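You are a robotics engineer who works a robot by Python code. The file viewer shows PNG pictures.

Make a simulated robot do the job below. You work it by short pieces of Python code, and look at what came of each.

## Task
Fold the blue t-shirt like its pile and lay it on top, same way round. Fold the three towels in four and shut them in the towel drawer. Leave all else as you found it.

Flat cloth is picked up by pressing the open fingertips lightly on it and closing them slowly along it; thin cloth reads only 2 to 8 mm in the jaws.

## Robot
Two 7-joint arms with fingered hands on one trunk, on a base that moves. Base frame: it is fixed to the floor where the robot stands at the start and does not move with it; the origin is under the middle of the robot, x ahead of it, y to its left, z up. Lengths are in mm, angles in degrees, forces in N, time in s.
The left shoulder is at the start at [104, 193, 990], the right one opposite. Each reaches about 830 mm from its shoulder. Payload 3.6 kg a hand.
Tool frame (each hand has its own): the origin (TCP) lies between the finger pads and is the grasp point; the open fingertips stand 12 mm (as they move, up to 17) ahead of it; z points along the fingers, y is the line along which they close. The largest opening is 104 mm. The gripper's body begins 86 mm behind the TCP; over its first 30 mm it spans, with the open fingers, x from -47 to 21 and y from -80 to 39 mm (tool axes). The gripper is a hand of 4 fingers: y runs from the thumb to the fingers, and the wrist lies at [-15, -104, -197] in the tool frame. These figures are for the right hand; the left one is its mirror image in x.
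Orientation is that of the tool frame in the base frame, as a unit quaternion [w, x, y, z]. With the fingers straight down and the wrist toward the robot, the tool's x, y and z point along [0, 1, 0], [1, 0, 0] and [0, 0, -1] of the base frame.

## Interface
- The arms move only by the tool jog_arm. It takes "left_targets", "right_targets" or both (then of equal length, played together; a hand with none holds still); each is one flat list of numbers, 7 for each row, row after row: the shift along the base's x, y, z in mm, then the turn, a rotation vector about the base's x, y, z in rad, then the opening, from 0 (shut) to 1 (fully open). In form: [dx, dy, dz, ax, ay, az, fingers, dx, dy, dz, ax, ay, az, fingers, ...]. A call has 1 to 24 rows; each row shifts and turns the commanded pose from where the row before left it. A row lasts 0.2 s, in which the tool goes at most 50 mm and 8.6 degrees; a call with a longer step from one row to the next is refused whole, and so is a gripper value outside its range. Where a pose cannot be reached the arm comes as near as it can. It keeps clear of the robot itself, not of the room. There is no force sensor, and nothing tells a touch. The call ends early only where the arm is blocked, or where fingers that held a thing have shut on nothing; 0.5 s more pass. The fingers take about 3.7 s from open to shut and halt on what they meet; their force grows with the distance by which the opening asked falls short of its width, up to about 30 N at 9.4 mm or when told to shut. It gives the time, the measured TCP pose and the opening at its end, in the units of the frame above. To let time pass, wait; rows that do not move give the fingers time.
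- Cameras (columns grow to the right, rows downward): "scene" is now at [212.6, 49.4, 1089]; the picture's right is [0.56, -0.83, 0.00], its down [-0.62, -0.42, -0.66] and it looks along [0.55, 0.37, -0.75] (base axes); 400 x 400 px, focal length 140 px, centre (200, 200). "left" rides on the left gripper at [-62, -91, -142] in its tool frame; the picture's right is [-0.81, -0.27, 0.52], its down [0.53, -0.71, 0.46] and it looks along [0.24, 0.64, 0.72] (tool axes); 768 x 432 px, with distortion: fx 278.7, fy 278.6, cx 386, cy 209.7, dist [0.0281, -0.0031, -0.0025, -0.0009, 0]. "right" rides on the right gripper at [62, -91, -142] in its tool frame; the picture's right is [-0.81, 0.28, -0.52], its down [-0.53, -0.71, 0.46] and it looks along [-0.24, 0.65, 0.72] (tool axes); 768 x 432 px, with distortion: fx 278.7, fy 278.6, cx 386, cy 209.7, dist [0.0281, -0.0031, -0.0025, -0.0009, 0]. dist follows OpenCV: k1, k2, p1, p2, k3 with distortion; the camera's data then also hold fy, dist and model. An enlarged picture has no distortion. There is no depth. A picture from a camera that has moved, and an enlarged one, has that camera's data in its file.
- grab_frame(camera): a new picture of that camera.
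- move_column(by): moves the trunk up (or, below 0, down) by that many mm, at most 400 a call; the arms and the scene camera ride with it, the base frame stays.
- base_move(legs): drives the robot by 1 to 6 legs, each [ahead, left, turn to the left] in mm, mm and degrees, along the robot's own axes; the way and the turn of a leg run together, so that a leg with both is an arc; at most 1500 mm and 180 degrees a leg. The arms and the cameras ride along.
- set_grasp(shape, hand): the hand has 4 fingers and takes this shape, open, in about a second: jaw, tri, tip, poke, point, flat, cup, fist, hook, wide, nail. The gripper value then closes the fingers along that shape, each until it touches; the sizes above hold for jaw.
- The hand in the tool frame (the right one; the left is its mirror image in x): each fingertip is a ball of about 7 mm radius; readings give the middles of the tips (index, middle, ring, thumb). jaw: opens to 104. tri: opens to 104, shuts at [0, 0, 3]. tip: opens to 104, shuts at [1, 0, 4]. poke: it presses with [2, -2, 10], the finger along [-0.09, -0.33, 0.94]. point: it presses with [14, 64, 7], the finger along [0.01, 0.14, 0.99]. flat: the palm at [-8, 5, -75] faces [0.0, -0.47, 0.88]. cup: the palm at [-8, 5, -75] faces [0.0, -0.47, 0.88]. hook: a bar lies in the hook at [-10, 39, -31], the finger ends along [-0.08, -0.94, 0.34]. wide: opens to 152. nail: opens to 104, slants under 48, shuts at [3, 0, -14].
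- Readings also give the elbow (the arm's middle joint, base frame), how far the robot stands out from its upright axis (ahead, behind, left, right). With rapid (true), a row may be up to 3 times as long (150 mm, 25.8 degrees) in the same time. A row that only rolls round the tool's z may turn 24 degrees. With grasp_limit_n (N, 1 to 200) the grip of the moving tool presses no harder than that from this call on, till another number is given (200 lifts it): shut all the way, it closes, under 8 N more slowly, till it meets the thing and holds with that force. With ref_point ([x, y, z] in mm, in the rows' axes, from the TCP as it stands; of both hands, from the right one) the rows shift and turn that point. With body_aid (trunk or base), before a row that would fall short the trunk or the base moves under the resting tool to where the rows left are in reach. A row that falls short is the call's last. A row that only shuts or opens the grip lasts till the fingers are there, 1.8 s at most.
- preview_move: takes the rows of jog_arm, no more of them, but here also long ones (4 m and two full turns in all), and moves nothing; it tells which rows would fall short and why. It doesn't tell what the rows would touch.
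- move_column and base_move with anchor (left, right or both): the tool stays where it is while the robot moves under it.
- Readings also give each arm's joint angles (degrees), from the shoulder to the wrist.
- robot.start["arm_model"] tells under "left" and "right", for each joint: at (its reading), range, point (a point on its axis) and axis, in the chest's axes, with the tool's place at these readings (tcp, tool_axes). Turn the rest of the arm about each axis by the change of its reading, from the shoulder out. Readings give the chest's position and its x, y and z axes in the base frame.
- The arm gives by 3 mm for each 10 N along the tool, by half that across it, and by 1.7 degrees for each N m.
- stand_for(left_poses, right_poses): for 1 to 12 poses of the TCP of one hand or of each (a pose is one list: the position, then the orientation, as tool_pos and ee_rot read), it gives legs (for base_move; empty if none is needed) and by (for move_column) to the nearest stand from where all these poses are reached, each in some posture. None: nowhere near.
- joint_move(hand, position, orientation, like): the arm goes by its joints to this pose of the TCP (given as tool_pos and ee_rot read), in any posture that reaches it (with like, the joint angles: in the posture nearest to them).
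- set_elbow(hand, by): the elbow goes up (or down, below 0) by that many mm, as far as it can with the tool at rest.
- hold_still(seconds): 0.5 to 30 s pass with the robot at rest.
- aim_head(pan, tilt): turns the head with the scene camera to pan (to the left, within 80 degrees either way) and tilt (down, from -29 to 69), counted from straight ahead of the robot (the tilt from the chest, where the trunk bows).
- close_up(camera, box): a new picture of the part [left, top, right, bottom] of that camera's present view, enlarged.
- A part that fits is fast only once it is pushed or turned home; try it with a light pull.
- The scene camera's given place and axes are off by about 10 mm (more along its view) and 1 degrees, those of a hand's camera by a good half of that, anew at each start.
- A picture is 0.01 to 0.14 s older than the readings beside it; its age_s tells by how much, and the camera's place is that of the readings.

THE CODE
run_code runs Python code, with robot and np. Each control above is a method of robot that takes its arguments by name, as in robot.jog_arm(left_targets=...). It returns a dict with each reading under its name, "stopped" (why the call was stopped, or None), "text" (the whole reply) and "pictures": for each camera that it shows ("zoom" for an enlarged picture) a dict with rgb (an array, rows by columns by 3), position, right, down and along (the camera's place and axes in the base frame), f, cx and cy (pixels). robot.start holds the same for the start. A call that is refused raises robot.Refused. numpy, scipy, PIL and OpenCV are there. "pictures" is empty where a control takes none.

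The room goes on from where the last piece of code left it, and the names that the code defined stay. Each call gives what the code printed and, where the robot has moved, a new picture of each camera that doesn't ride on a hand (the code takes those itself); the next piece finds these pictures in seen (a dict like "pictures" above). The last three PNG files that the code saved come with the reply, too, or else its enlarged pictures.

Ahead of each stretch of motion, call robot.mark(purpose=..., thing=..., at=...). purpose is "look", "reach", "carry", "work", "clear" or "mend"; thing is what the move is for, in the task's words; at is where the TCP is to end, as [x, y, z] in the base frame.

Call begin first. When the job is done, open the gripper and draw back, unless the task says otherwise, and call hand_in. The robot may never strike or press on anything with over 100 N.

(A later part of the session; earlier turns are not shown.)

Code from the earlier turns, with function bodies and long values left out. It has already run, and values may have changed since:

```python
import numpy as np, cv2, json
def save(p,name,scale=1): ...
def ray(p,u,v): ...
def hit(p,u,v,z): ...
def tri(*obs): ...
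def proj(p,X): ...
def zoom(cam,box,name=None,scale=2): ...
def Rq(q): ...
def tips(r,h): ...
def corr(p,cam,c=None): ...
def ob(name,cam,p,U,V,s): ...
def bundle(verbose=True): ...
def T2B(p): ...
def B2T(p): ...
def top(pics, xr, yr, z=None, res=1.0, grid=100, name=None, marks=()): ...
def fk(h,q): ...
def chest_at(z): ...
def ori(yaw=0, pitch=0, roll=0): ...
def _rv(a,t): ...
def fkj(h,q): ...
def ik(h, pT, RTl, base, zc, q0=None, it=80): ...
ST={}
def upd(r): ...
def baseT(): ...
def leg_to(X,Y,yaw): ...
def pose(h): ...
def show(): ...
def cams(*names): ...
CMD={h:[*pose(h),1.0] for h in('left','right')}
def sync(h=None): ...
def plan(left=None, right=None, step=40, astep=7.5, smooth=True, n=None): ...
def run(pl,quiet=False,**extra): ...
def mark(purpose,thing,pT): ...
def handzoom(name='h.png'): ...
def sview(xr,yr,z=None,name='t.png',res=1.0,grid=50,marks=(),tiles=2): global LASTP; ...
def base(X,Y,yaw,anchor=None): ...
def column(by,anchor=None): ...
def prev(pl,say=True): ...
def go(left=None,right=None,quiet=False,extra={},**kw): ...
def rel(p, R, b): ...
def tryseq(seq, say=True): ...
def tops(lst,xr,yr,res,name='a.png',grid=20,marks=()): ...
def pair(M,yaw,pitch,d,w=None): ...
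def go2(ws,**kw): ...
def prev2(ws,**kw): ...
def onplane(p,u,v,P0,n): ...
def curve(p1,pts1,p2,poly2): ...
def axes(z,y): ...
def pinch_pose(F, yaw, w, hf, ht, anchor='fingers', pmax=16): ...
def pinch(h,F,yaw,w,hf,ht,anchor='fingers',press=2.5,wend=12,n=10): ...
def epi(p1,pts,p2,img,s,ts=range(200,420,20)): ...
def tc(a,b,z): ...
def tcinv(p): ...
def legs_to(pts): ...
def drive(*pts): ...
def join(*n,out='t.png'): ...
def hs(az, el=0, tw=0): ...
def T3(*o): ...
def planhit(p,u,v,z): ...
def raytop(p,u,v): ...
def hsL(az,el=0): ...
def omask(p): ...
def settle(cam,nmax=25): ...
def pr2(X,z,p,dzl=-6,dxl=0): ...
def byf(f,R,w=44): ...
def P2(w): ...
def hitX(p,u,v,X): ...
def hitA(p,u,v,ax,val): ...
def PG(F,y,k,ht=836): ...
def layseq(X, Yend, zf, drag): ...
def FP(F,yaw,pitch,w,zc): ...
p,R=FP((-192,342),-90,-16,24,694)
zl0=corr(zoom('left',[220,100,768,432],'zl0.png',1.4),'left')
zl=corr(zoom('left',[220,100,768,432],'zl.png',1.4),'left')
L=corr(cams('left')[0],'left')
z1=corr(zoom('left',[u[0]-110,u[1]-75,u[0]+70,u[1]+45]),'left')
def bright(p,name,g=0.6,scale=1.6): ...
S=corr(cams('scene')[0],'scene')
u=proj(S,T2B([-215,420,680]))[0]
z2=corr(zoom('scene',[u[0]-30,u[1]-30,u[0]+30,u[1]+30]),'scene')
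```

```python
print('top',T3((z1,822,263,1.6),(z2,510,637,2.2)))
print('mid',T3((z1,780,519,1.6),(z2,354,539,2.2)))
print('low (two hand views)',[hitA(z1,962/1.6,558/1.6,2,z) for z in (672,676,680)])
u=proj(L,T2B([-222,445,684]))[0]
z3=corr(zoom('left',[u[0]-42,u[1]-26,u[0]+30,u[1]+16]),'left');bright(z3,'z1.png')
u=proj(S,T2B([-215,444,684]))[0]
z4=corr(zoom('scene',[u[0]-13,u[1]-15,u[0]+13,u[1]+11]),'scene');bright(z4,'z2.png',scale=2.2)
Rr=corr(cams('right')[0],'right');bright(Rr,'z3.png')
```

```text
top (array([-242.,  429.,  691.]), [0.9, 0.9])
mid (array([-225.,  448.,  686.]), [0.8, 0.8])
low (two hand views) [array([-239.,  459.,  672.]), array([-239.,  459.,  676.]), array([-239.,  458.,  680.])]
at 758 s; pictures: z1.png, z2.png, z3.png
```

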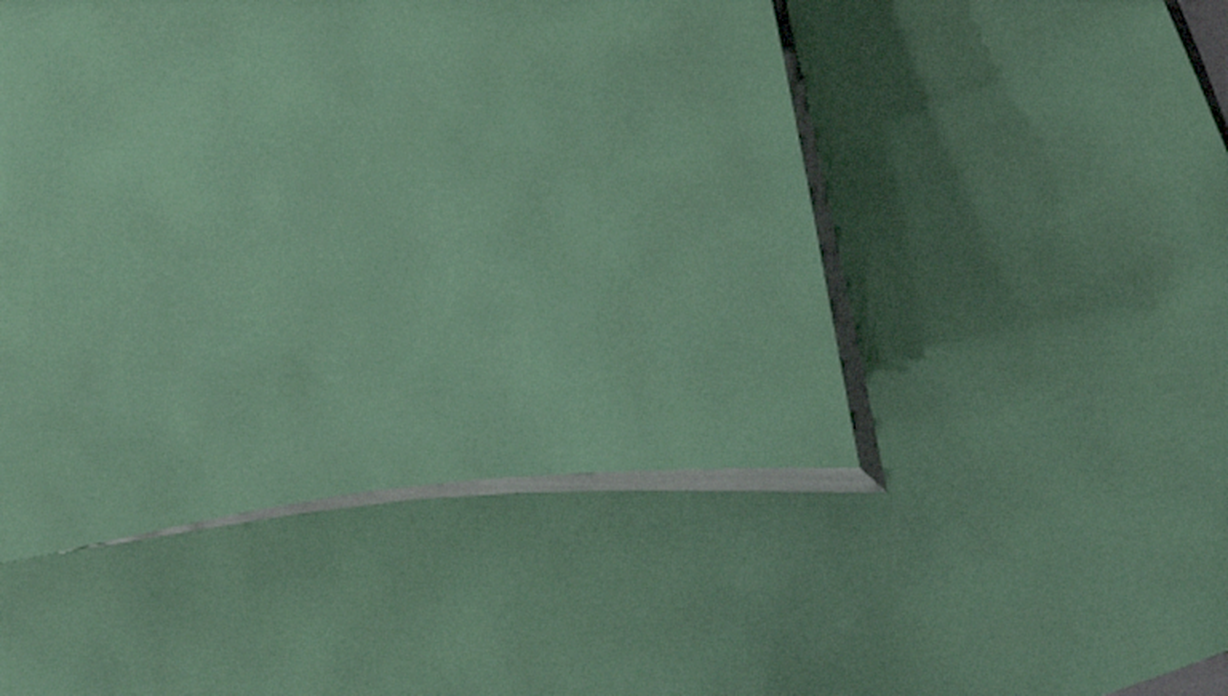

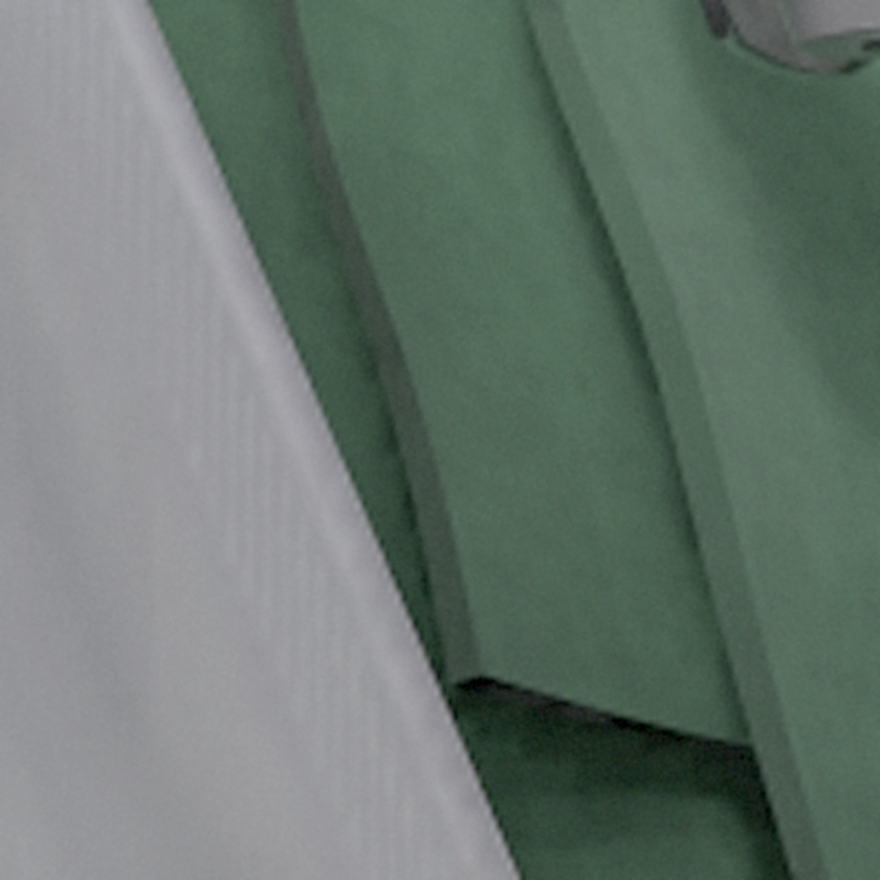

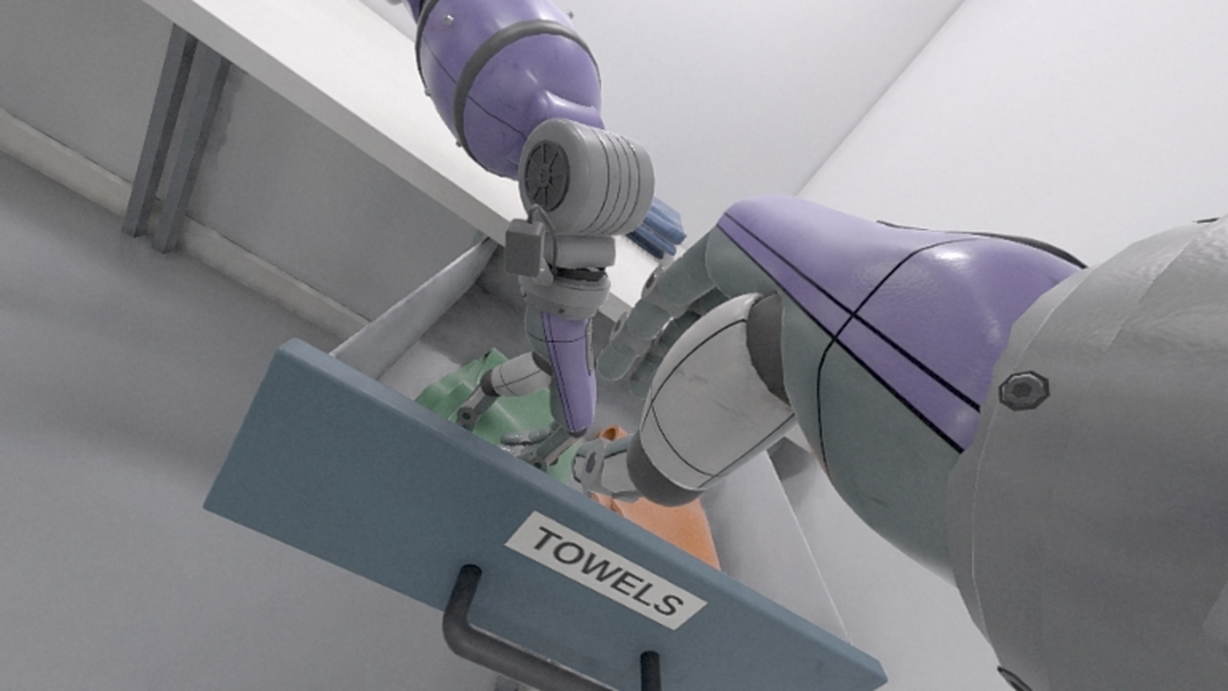

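```python
pc=CMD['left'][0].copy()
p,R=FP((-186,192),-90,-10,24,694)
print(p)
mark('mend','orange towel',p+[0,17,0])
go(left=[(pc+[0,-6,24],ori(-90,-15),24),([-188,300,738],ori(-90,-12),24),(p+[0,8,28],R,24),(p,R,24)],step=30,quiet=True)
zl0=corr(zoom('left',[220,100,768,432],'zl0.png',1.4),'left')
go(left=[(p+[0,17,0],R,24)],n=4)
print(B2T(tips(ST,'left')).round(1))
zl=corr(zoom('left',[220,100,768,432],'zl.png',1.4),'left')
```

```text
[-186.          210.0167546   701.23854639]
8 rows left hand would fall short: row 7, 8 (row 7: joint 2 at its end (1 is at the shoulder); short by 5.0 mm and 0.0 degrees; the last pose is in reach with the trunk moved by -50.0 mm; with body_aid the robot looks for a place from which the rows are in reach)
Traceback (most recent call last):
  File "code263", line 5, in <module>
    go(left=[(pc+[0,-6,24],ori(-90,-15),24),([-188,300,738],ori(-90,-12),24),(p+[0,8,28],R,24),(p,R,24)],step=30,quiet=True)
    ~~^^^^^^^^^^^^^^^^^^^^^^^^^^^^^^^^^^^^^^^^^^^^^^^^^^^^^^^^^^^^^^^^^^^^^^^^^^^^^^^^^^^^^^^^^^^^^^^^^^^^^^^^^^^^^^^^^^^^^^
  File "code31", line 14, in go
    if not prev(pl,False): raise RuntimeError('preview not clean; nothing moved')
                           ^^^^^^^^^^^^^^^^^^^^^^^^^^^^^^^^^^^^^^^^^^^^^^^^^^^^^^
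RuntimeError: preview not clean; nothing moved
at 758 s; pictures: scene
```

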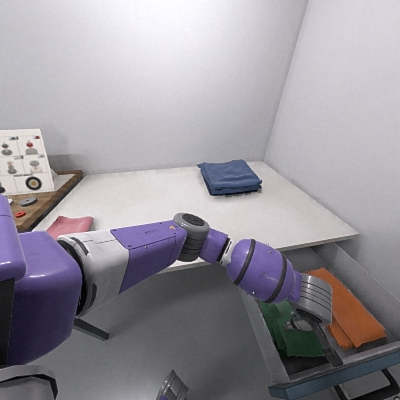

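```python
p,R=FP((-190,200),-90,-5,16,694)
mark('mend','orange towel',p+[0,17,0])
go(left=[(pc+[0,-6,24],ori(-90,-14),22),([-190,300,738],ori(-90,-9),18),(p+[0,8,28],R,16),(p,R,16)],step=30,quiet=True)
zl0=corr(zoom('left',[220,100,768,432],'zl0.png',1.4),'left')
go(left=[(p+[0,17,0],R,16)],n=4)
print(B2T(tips(ST,'left')).round(1))
zl=corr(zoom('left',[220,100,768,432],'zl.png',1.4),'left')
```

```text
left [-190.1  232.3  700.2] err [-0.1  0.7  0.9] w 16.8 tipz [4.3, 4.1, 0.3, 2.4] q [ 91. -16. -93.  38.  54. -42.  24.]
[[-195.6  217.3  694.6]
 [-179.   218.5  694.9]
 [-162.1  217.8  698.7]
 [-190.2  248.5  699.2]]
at 761 s; pictures: scene, zl0.png, zl.png
```

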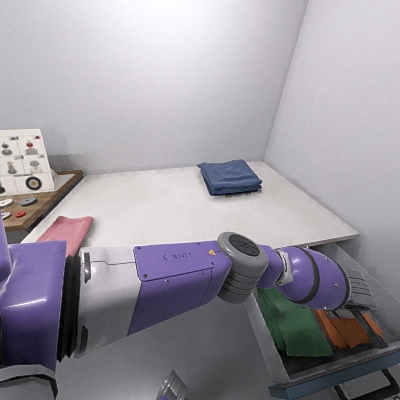

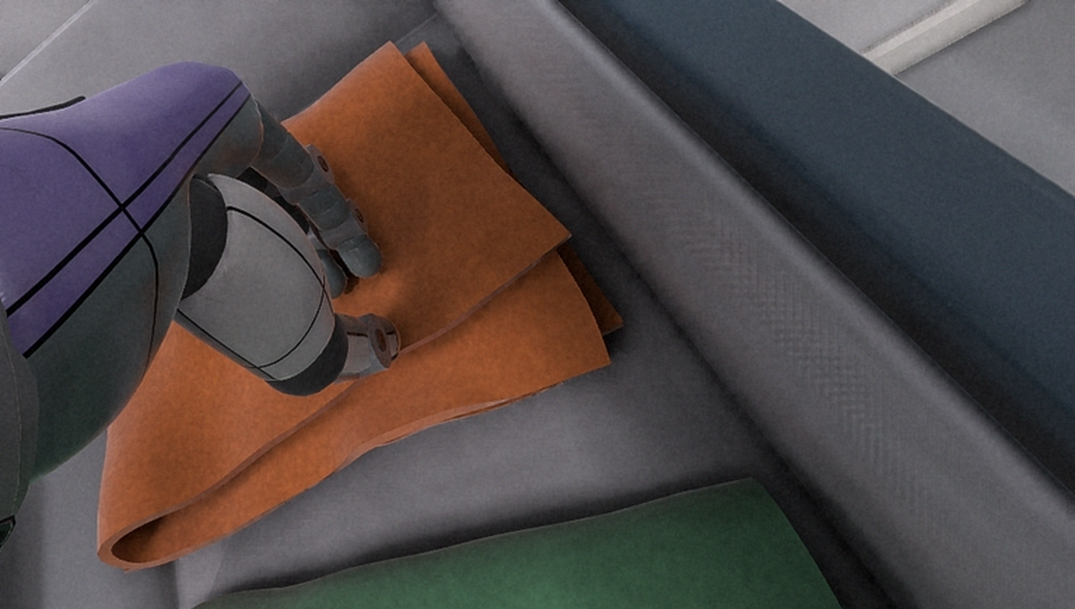

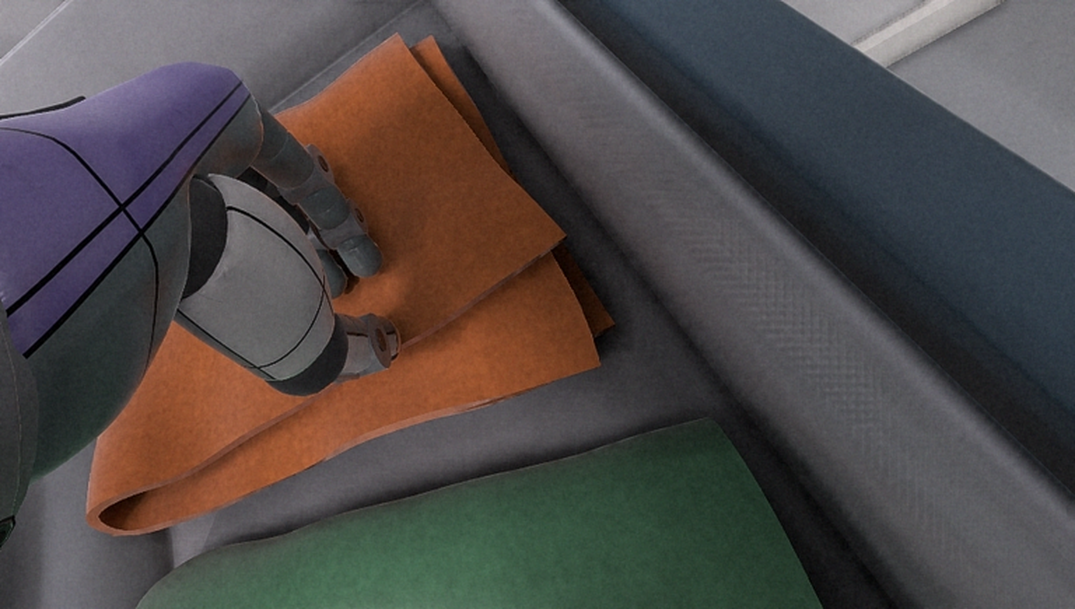

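```python
for nm,P,pts in [('before',zl0,[(569,234,691),(609,363,686),(622,323,680),(110,562,692),(392,42,700),(425,42,692)]),('now',zl,[(566,236,691),(599,365,686),(613,323,680),(95,525,692),(398,33,700),(432,35,692),(712,420,695)])]:
    print(nm,[tuple(hitA(P,u/1.4,v/1.4,2,z)[:2].astype(int).tolist()) for u,v,z in pts])
top([corr(cams('left')[0],'left')],(-300,-20),(80,360),z=688,res=0.35,grid=20,name='t1.png');
sview((-300,-20),(80,480),z=688,res=0.45,grid=20);
```

```text
before [(-262, 228), (-250, 266), (-260, 256), (-53, 254), (-247, 116), (-259, 120)]
now [(-261, 243), (-248, 280), (-258, 271), (-46, 254), (-251, 130), (-263, 135), (-264, 304)]
at 761 s; pictures: t1.png, t.png
```

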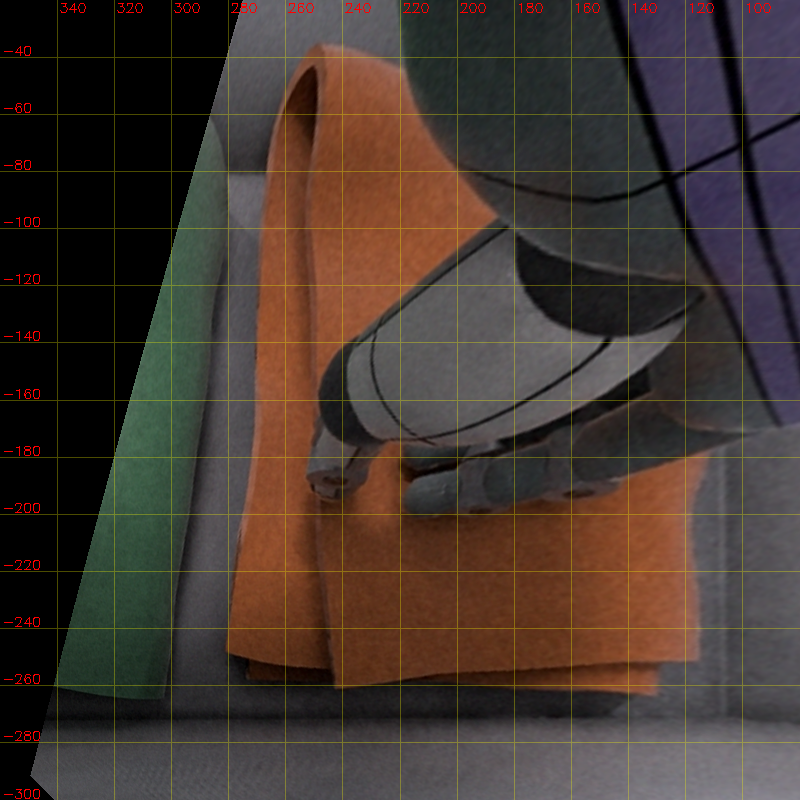

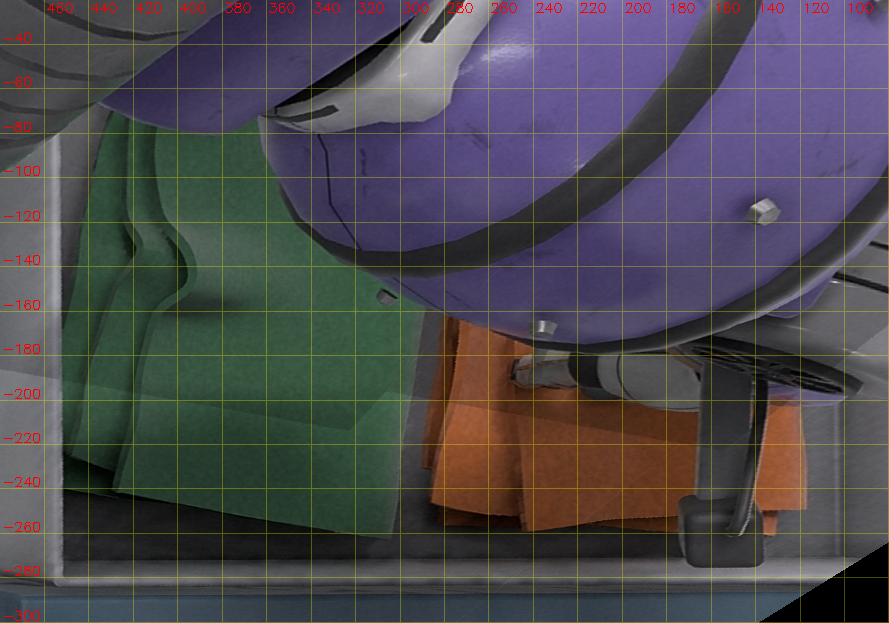

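```python
F=(-190,217);hf,ht=690,689
p1,R1=pinch_pose(F,-90,35,690,697);p2,R2=pinch_pose(F,-90,36,hf,ht)
mark('mend','orange towel',p2)
go(left=[(p1-[0,0,3],R1,35)],n=4,quiet=True)
go(left=[(p2-[0,0,4],R2,36)],n=2)
print(B2T(tips(ST,'left')).round(1))
ws=[]
for k in (30,24,18):
    p,R=pinch_pose(F,-90,k,hf,ht);ws.append((p-[0,0,4],R,k))
go(left=ws,n=7,smooth=False)
print(B2T(tips(ST,'left')).round(1))
zl3=corr(zoom('left',[320,160,540,340],'zl.png',1.6),'left')
```

```text
left [-190.   243.3  696.6] err [0.  1.1 0.9] w 35.0 tipz [3.7, 3.9, 0.2, 2.8] q [ 87.  -7. -92.  55.  36. -40.  39.]
[[-195.4  218.2  694.2]
 [-178.9  218.5  694. ]
 [-162.4  218.1  697.8]
 [-190.   268.8  692.5]]
left [-190.3  234.   696.6] err [-0.3  0.7  0.9] w 14.0 tipz [3.8, 2.7, -0.5, 2.0] q [ 87.  -8. -91.  53.  35. -38.  39.]
[[-196.4  220.8  693.8]
 [-179.9  219.8  695. ]
 [-162.   224.   698. ]
 [-190.   242.9  693.9]]
at 765 s; pictures: scene, zl.png
```

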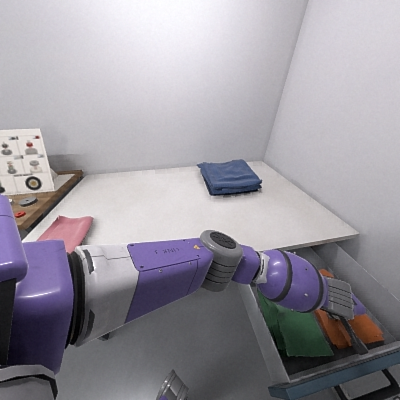

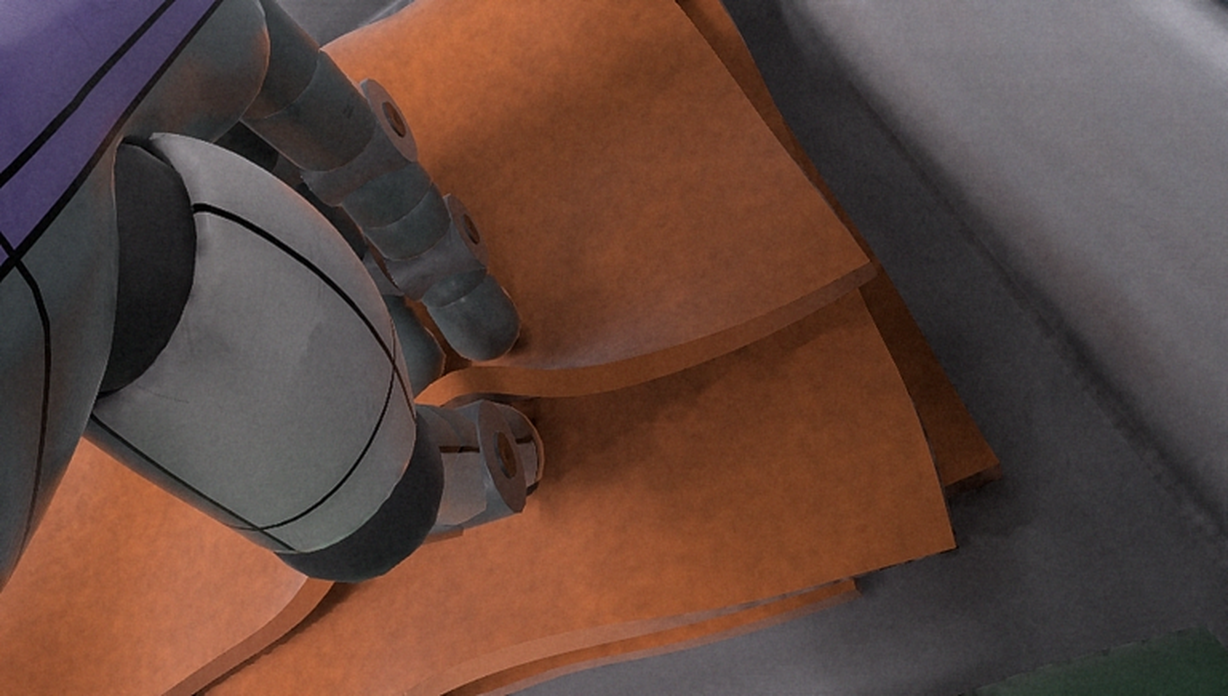

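```python
p,R=pinch_pose(F,-90,12,hf,ht)
go(left=[(p-[0,0,3.5],R,12)],n=2,quiet=True)
go(left=[(None,None,0)],n=3,extra=dict(grasp_limit_n=200))
p0=CMD['left'][0].copy()
go(left=[(p0+[1,6,10],None,0),(p0+[4,22,18],ori(-93,2),0)],n=5)
print(B2T(tips(ST,'left')).round(1))
zl3=corr(zoom('left',[260,100,620,400],'zl.png',1.6),'left')
```

```text
left [-190.2  231.3  697.1] err [-0.2  0.9  0.9] w 5.2 tipz [3.5, 2.0, 0.2, 1.4] q [ 86.  -8. -91.  52.  34. -37.  40.]
left [-185.9  252.7  714.9] err [0.1 0.4 0.7] w 2.2 tipz [3.9, 2.9, -0.4, 0.0] q [ 89.  -3. -91.  62.  40. -42.  36.]
[[-191.7  244.7  711.3]
 [-174.7  244.8  712.3]
 [-158.5  247.2  715.6]
 [-185.4  253.2  714.9]]
at 769 s; pictures: scene, zl.png
```

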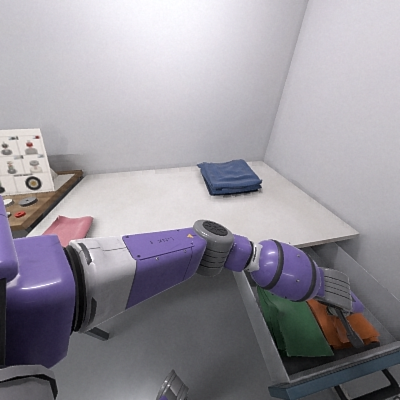

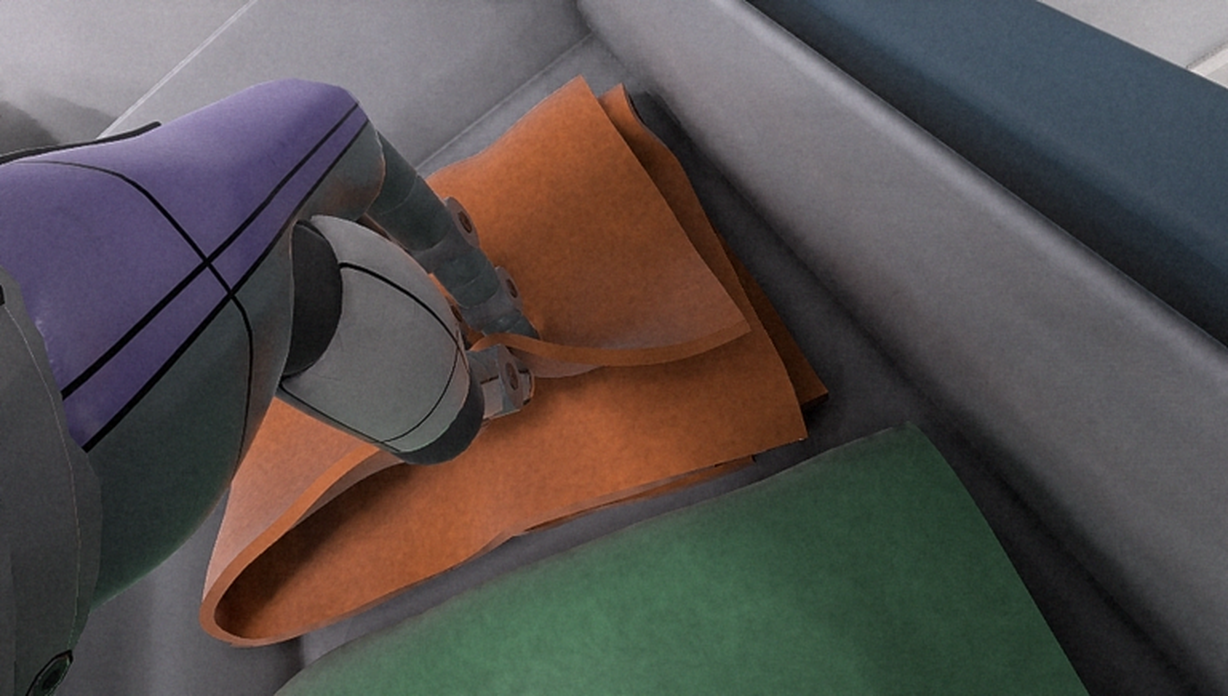

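```python
print([tuple(hitA(zl3,u/1.6,v/1.6,2,z)[:2].astype(int).tolist()) for u,v,z in [(748,325,700),(806,437,686),(828,395,680),(755,457,677),(582,76,700),(622,86,692),(907,424,695),(215,630,692)]])
```

```text
[(-248, 268), (-244, 294), (-255, 286), (-230, 290), (-255, 144), (-265, 154), (-263, 305), (-45, 257)]
at 769 s; pictures: none, as the robot has not moved
```

```python
F=(-185,250)
ws=[]
for k,ht_,dz in ((0,691,3),(16,694,-1),(32,698,-1),(46,700,0)):
    p,R=pinch_pose(F,-93,k,690,ht_);ws.append((p+[0,0,dz],R,k))
mark('clear','orange towel',[-150,400,900])
go(left=ws,n=11,smooth=False,quiet=True)
pc=CMD['left'][0].copy()
go(left=[(pc+[0,3,30],None,50)],n=2)
zl3=corr(zoom('left',[260,100,620,400],'zl.png',1.6),'left')
```

```text
left [-183.7  283.   735.8] err [-0.2  0.9  0.6] w 49.2 tipz [4.3, 4.1, 0.1, 2.7] q [ 94.  -2. -91.  66.  51. -54.  32.]
at 773 s; pictures: scene, zl.png
```

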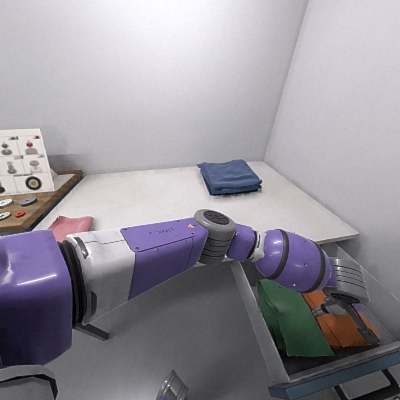

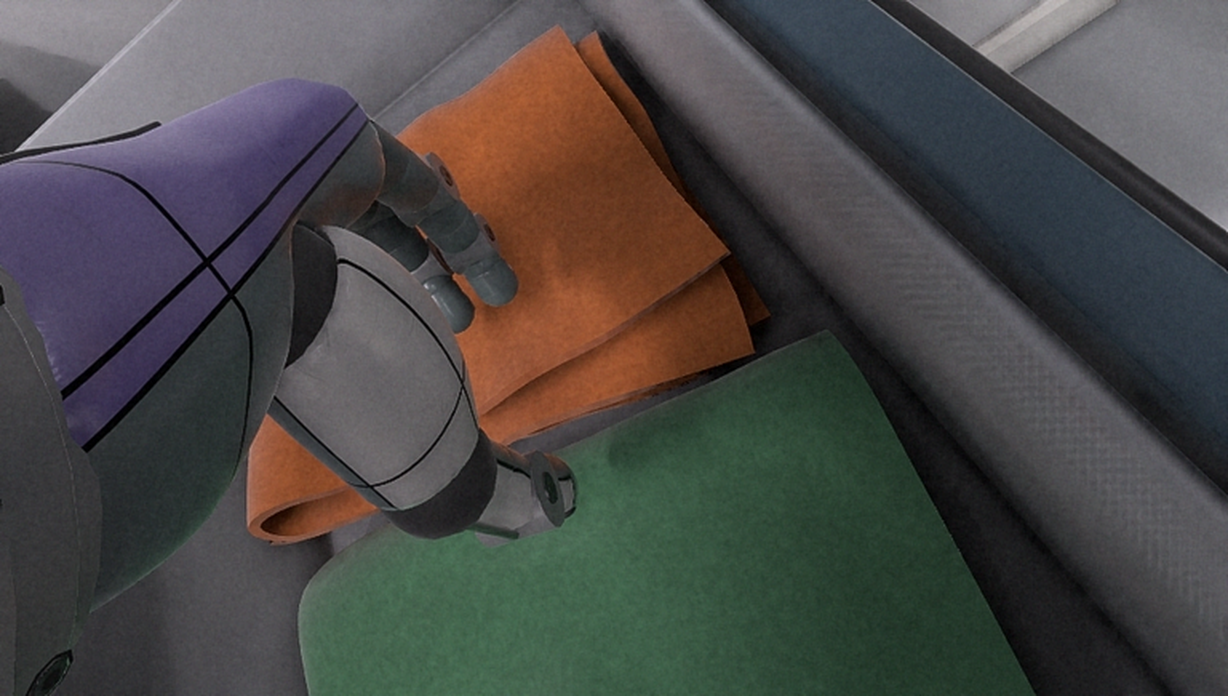

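```python
print([tuple(hitA(zl3,u/1.6,v/1.6,2,z)[:2].astype(int).tolist()) for u,v,z in [(729,253,691),(754,352,686),(770,316,680),(558,26,700),(826,331,695),(255,535,692)]])
pp,Rp=PG((165,1100),-90,62)
for b in [(-400,790,-25),(-400,790,-15),(-400,850,-30),(-400,850,-20)]:
    s2=[(rel([-150,400,900],ori(-90,-5),baseT()) ),]
    seq=[(tuple(baseT()),([-160,350,830],ori(-90,-5)),None),(tuple(baseT()),([-110,520,930],ori(-90,-5)),None)]
    seq+=[(b,s,None) for s in [(pp+[-20,-60,110],Rp),(pp+[0,0,45],Rp),(pp,Rp),(PG((165,1100),-90,16)),(pp+[-40,-60,150],ori(-90,-25))]]
    print(b);tryseq(seq)
    print(ik('left',*PG((165,1100),-90,16),b,1157,[79,85,-36,92,97,-91,-40]))
```

```text
[(-256, 268), (-244, 297), (-255, 289), (-257, 148), (-263, 305), (-45, 259)]
(-400, 790, -25)
every row is in reach
(0.0, array([ 66.,  85., -48.,  90.,  94., -74., -63.]), array([ -81., 1195., 1121.]))
(-400, 790, -15)
every row is in reach
(0.0, array([ 92.,  69., -68.,  84.,  89., -80., -62.]), array([ -85., 1197., 1093.]))
(-400, 850, -30)
every row is in reach
(0.0, array([ 61.,  89., -46.,  97.,  95., -70., -54.]), array([ -57., 1234., 1135.]))
(-400, 850, -20)
every row is in reach
(0.0, array([ 88.,  72., -66.,  92.,  88., -79., -53.]), array([ -63., 1239., 1094.]))
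at 773 s; pictures: scene
```

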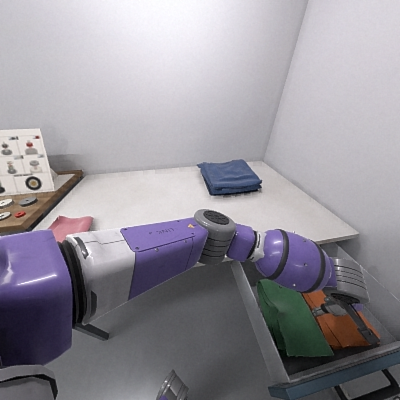

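```python
mark('reach','pink towel',pp)
go(left=[([-165,350,830],ori(-91,-5),56),([-110,520,930],ori(-90,-6),62)],step=42)
drive((-400,790,-25))
sview((20,340),(980,1260),z=835,res=0.4,grid=20)
sview((-300,-20),(80,500),z=688,res=0.45,grid=20,name='t1.png');
S=corr(cams('scene')[0],'scene');u=proj(S,T2B([160,1120,835]))[0];print(u)
zs=corr(zoom('scene',[u[0]-35,u[1]-35,u[0]+35,u[1]+35],'zs.png',2),'scene')
```

```text
left [-110.5  520.9  930.4] err [-0.5  0.9  0.4] w 61.0 tipz [4.5, 3.4, 0.2, 2.3] q [107.  46. -79. 138.  62. -77.  50.]
left [-30.8 657.9 930.2] y [ 0.39 -0.91 -0.1 ] z [-0.03  0.1  -0.99] w 61.0 q [107.  46. -79. 138.  62. -77.  50.] el [  50. 1010. 1102.]
right [-180.9  430.6  878.9] y [0.8  0.36 0.47] z [ 0.43  0.2  -0.88] w 28.8 q [ 38. 106. -56. 134.  53.  20.  10.] el [-537.  298. 1214.]
base [-400.5  783.3  -25.6] chest z 1157.5 t 776.5
None [460.0, 260.0, 460.0, 570.0]
[135.93750535 215.1815538 ]
at 776 s; pictures: scene, t.png, t1.png, zs.png
```

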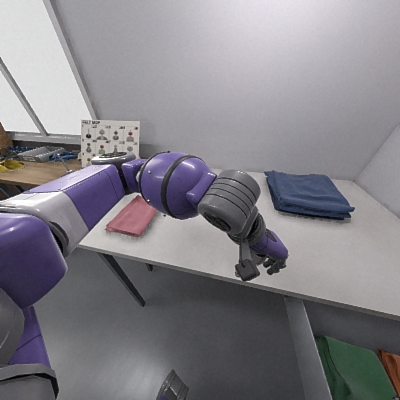

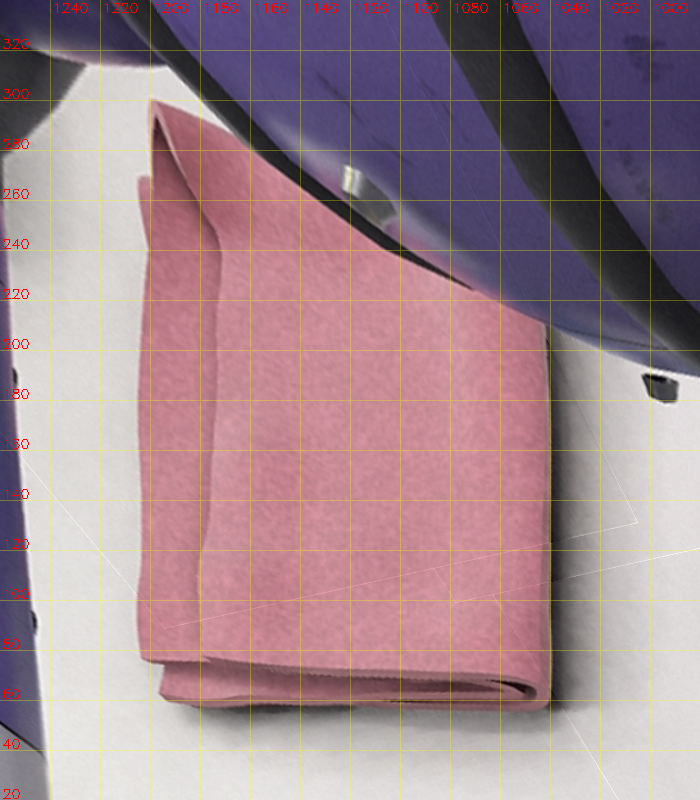

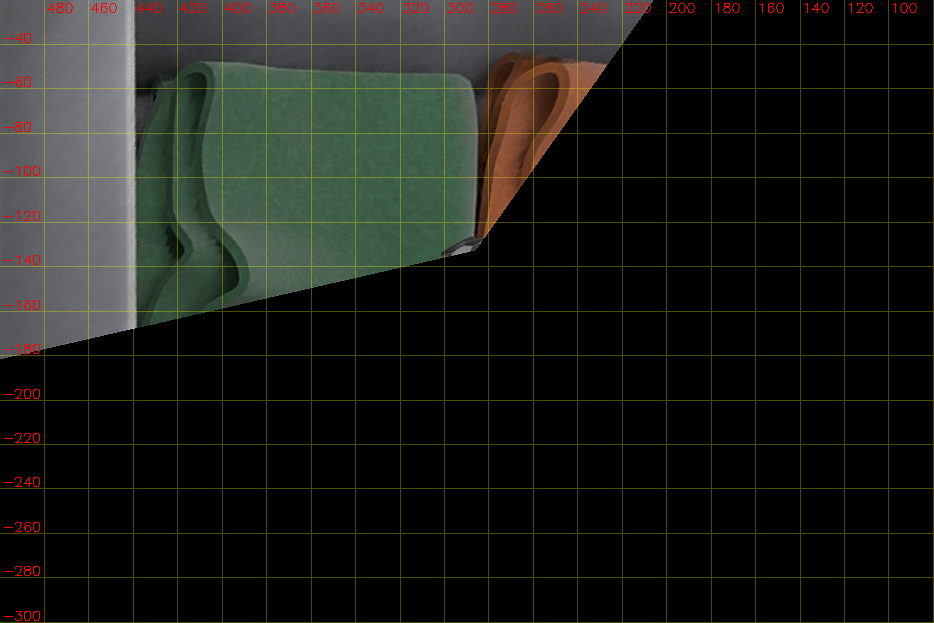

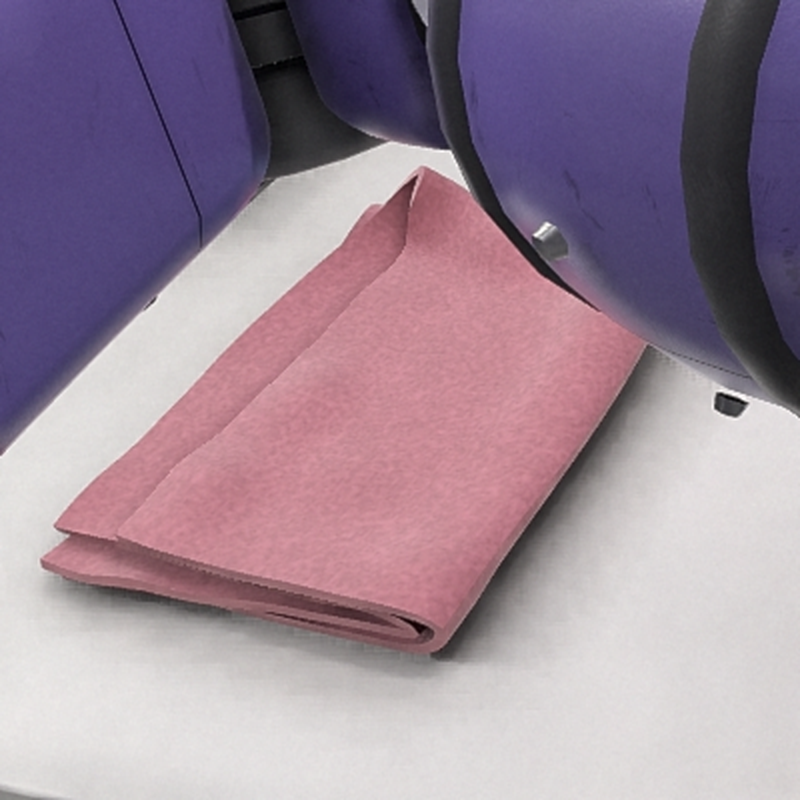

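```python
FG=np.array([161,1097.]);yg=-90
pg,Rg=PG(FG,yg,62)
mark('reach','pink towel',pg)
go(left=[([70,880,925],ori(-82,-8),62),(pg+[-10,-20,65],Rg,62),(pg+[0,0,38],Rg,62)],step=42)
l=corr(cams('left')[0],'left');save(l,'l.png',1.6)
top([l],(20,340),(980,1260),z=835,res=0.4,grid=20,name='t1.png');
```

```text
left [ 160.6 1059.9  876.8] err [-0.4  0.7  0.4] w 61.0 tipz [4.5, 3.4, 0.2, 2.3] q [ 92.  92. -74.  88. 118. -71. -76.]
at 779 s; pictures: scene, l.png, t1.png
```

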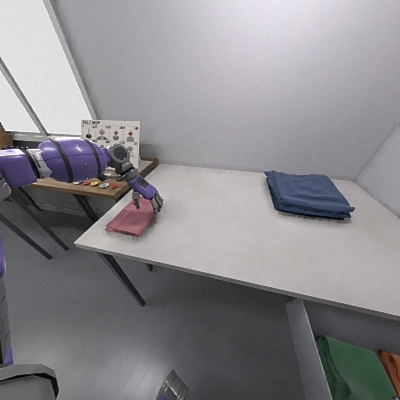

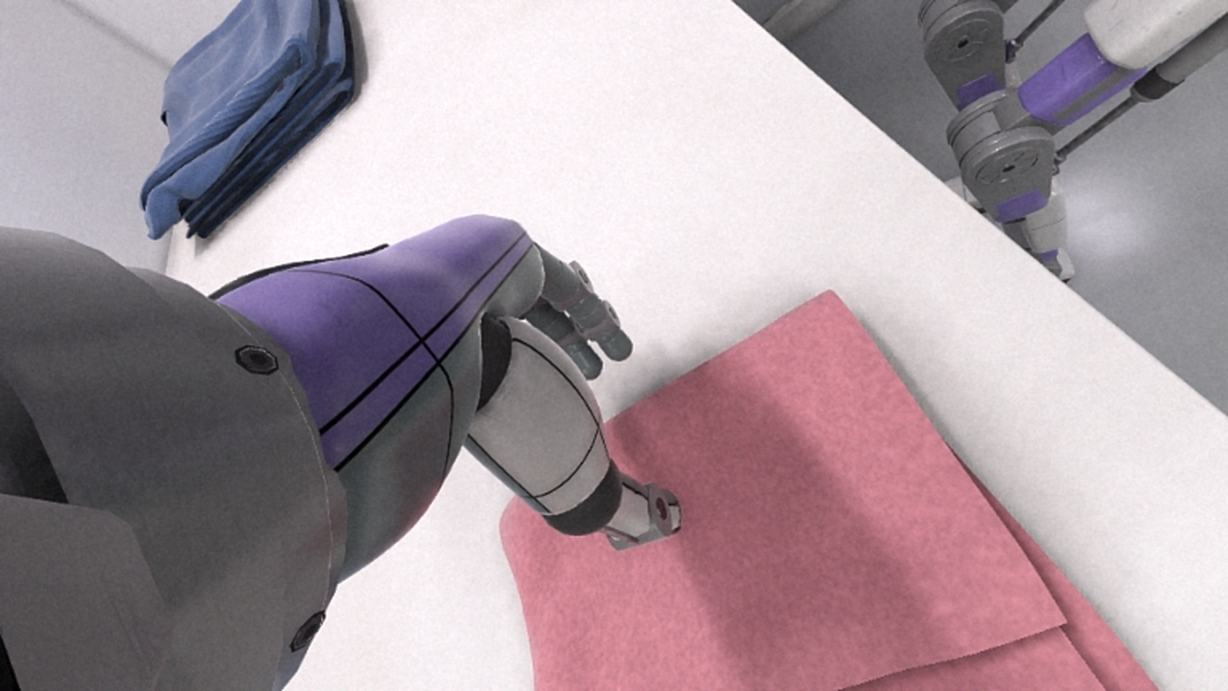

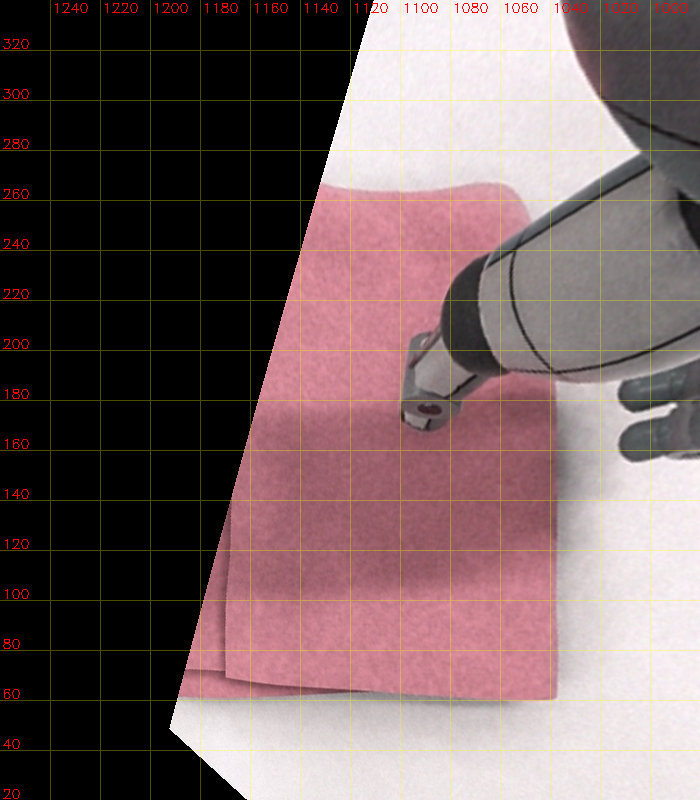

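```python
FG=np.array([162,1095.])
pg,Rg=PG(FG,yg,62)
go(left=[(pg+[0,0,12],Rg,62),(pg-[0,0,2.5],Rg,62)],n=4)
ws=[]
for k in (53,44,36,28,22,16):
    p,R=PG(FG,yg,k);ws.append((p-[0,0,2.5 if k>25 else 2.0],R,k))
go(left=ws,n=16,smooth=False,extra=dict(grasp_limit_n=9))
print(B2T(tips(ST,'left')).round(1))
go(left=[(None,None,0)],n=3,extra=dict(grasp_limit_n=9))
print(B2T(tips(ST,'left')).round(1))
zl=corr(zoom('left',[300,130,620,400],'zl.png',1.6),'left')
zs=corr(zoom('scene',[u[0]-35,u[1]-40,u[0]+35,u[1]+30],'zs.png',2),'scene')
```

```text
left [ 161.7 1057.9  837.4] err [-0.3  0.7  1.5] w 61.0 tipz [3.1, 4.1, 0.2, 3.2] q [ 88.  90. -77.  86. 118. -65. -79.]
left [ 161.7 1080.3  836.9] err [-0.3 -0.3  0.7] w 21.2 tipz [3.1, 2.7, 1.1, 1.8] q [ 89.  88. -74.  92.  97. -71. -63.]
[[ 156.8 1068.3  827. ]
 [ 172.7 1066.6  826.7]
 [ 190.1 1068.4  829.6]
 [ 161.3 1094.9  842.5]]
left [ 161.7 1080.3  836.9] err [-0.3 -0.3  0.7] w 21.2 tipz [3.1, 2.7, 1.1, 1.8] q [ 89.  88. -74.  92.  97. -71. -63.]
[[ 156.9 1068.3  827. ]
 [ 172.8 1066.6  826.7]
 [ 190.2 1068.5  829.6]
 [ 161.2 1094.9  842.6]]
at 785 s; pictures: scene, zl.png, zs.png
```

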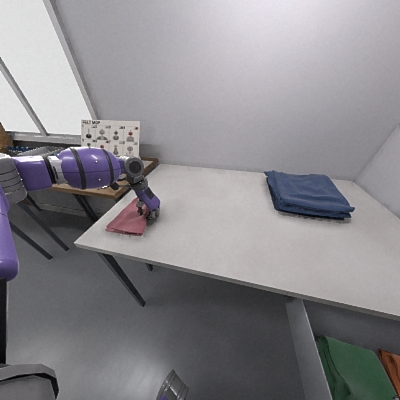

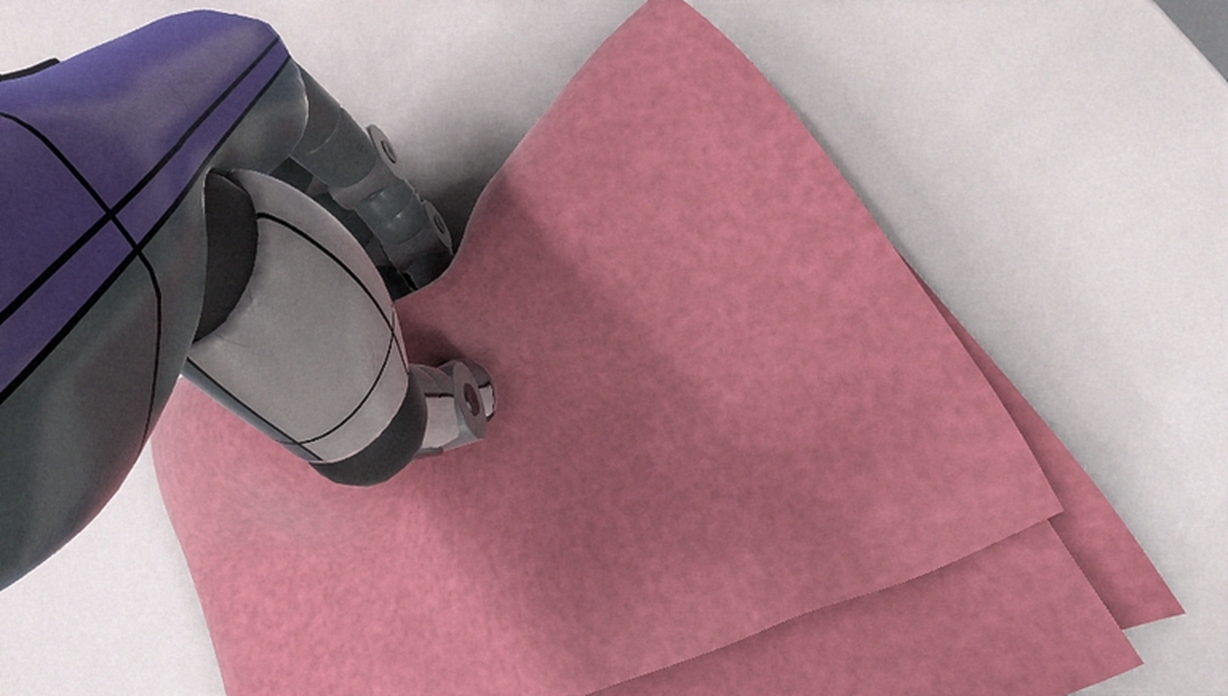

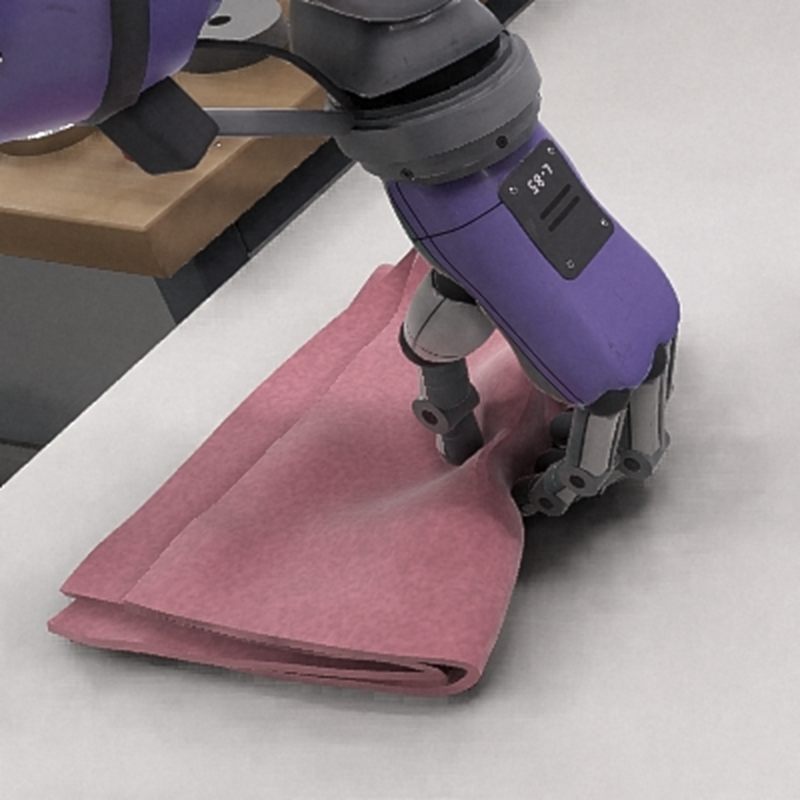

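```python
pc=CMD['left'][0].copy()
go(left=[(pc+[0,0,1.0],None,0)],n=4,extra=dict(grasp_limit_n=15))
print(B2T(tips(ST,'left')).round(1))
zs=corr(zoom('scene',[u[0]-35,u[1]-40,u[0]+35,u[1]+30],'zs.png',2),'scene')
```

```text
left [ 161.7 1080.5  837.3] err [-0.3 -0.1  0.1] w 17.0 tipz [3.8, 3.7, 0.4, 2.1] q [ 89.  88. -74.  92.  97. -71. -63.]
[[ 154.8 1070.4  827.6]
 [ 173.6 1067.8  826.5]
 [ 189.9 1069.6  831.2]
 [ 160.7 1092.   841.1]]
at 786 s; pictures: scene, zs.png
```

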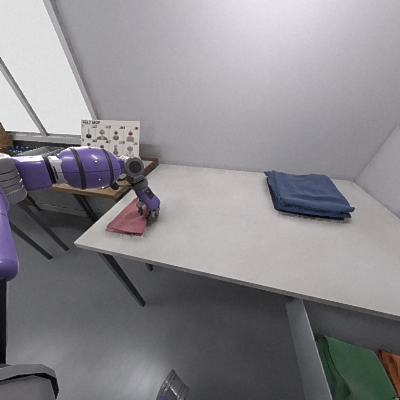

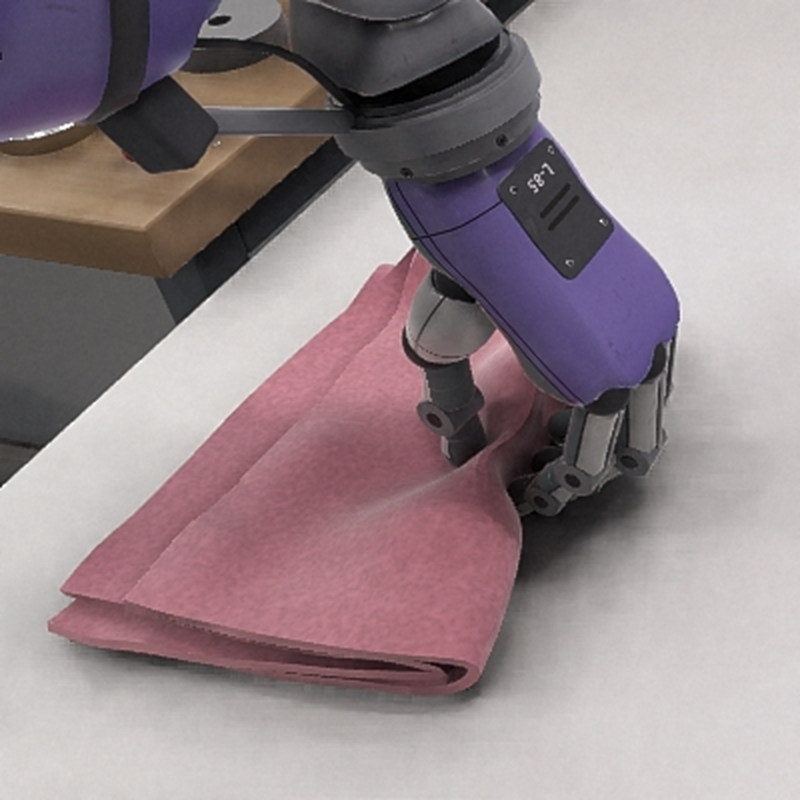

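```python
pc=CMD['left'][0].copy()
mark('carry','pink towel',[-150,175,720])
go(left=[(pc+[0,-1,8],None,0),(pc+[-2,-4,28],ori(-90,-27),0)],n=4)
go(left=[(pc+[-15,-20,90],ori(-90,-25),0),([90,1000,985],ori(-85,-22),0)],step=22)
zl=corr(cams('left')[0],'left');save(zl,'zl.png',1.6)
S=corr(cams('scene')[0],'scene');u=proj(S,T2B([90,1000,930]))[0]
zs=corr(zoom('scene',[u[0]-50,u[1]-50,u[0]+50,u[1]+50],'zs.png',2),'scene')
```

```text
left [ 160.2 1077.   865.4] err [0.2 0.4 0.2] w 16.2 tipz [3.8, 4.3, 0.1, 2.3] q [ 91.  89. -72.  93.  98. -75. -62.]
left [  89.4 1000.3  985.2] err [-0.6  0.3  0.2] w 15.8 tipz [3.8, 4.0, 0.4, 2.9] q [ 98.  96. -59. 116. 106. -86. -39.]
at 790 s; pictures: scene, zl.png, zs.png
```

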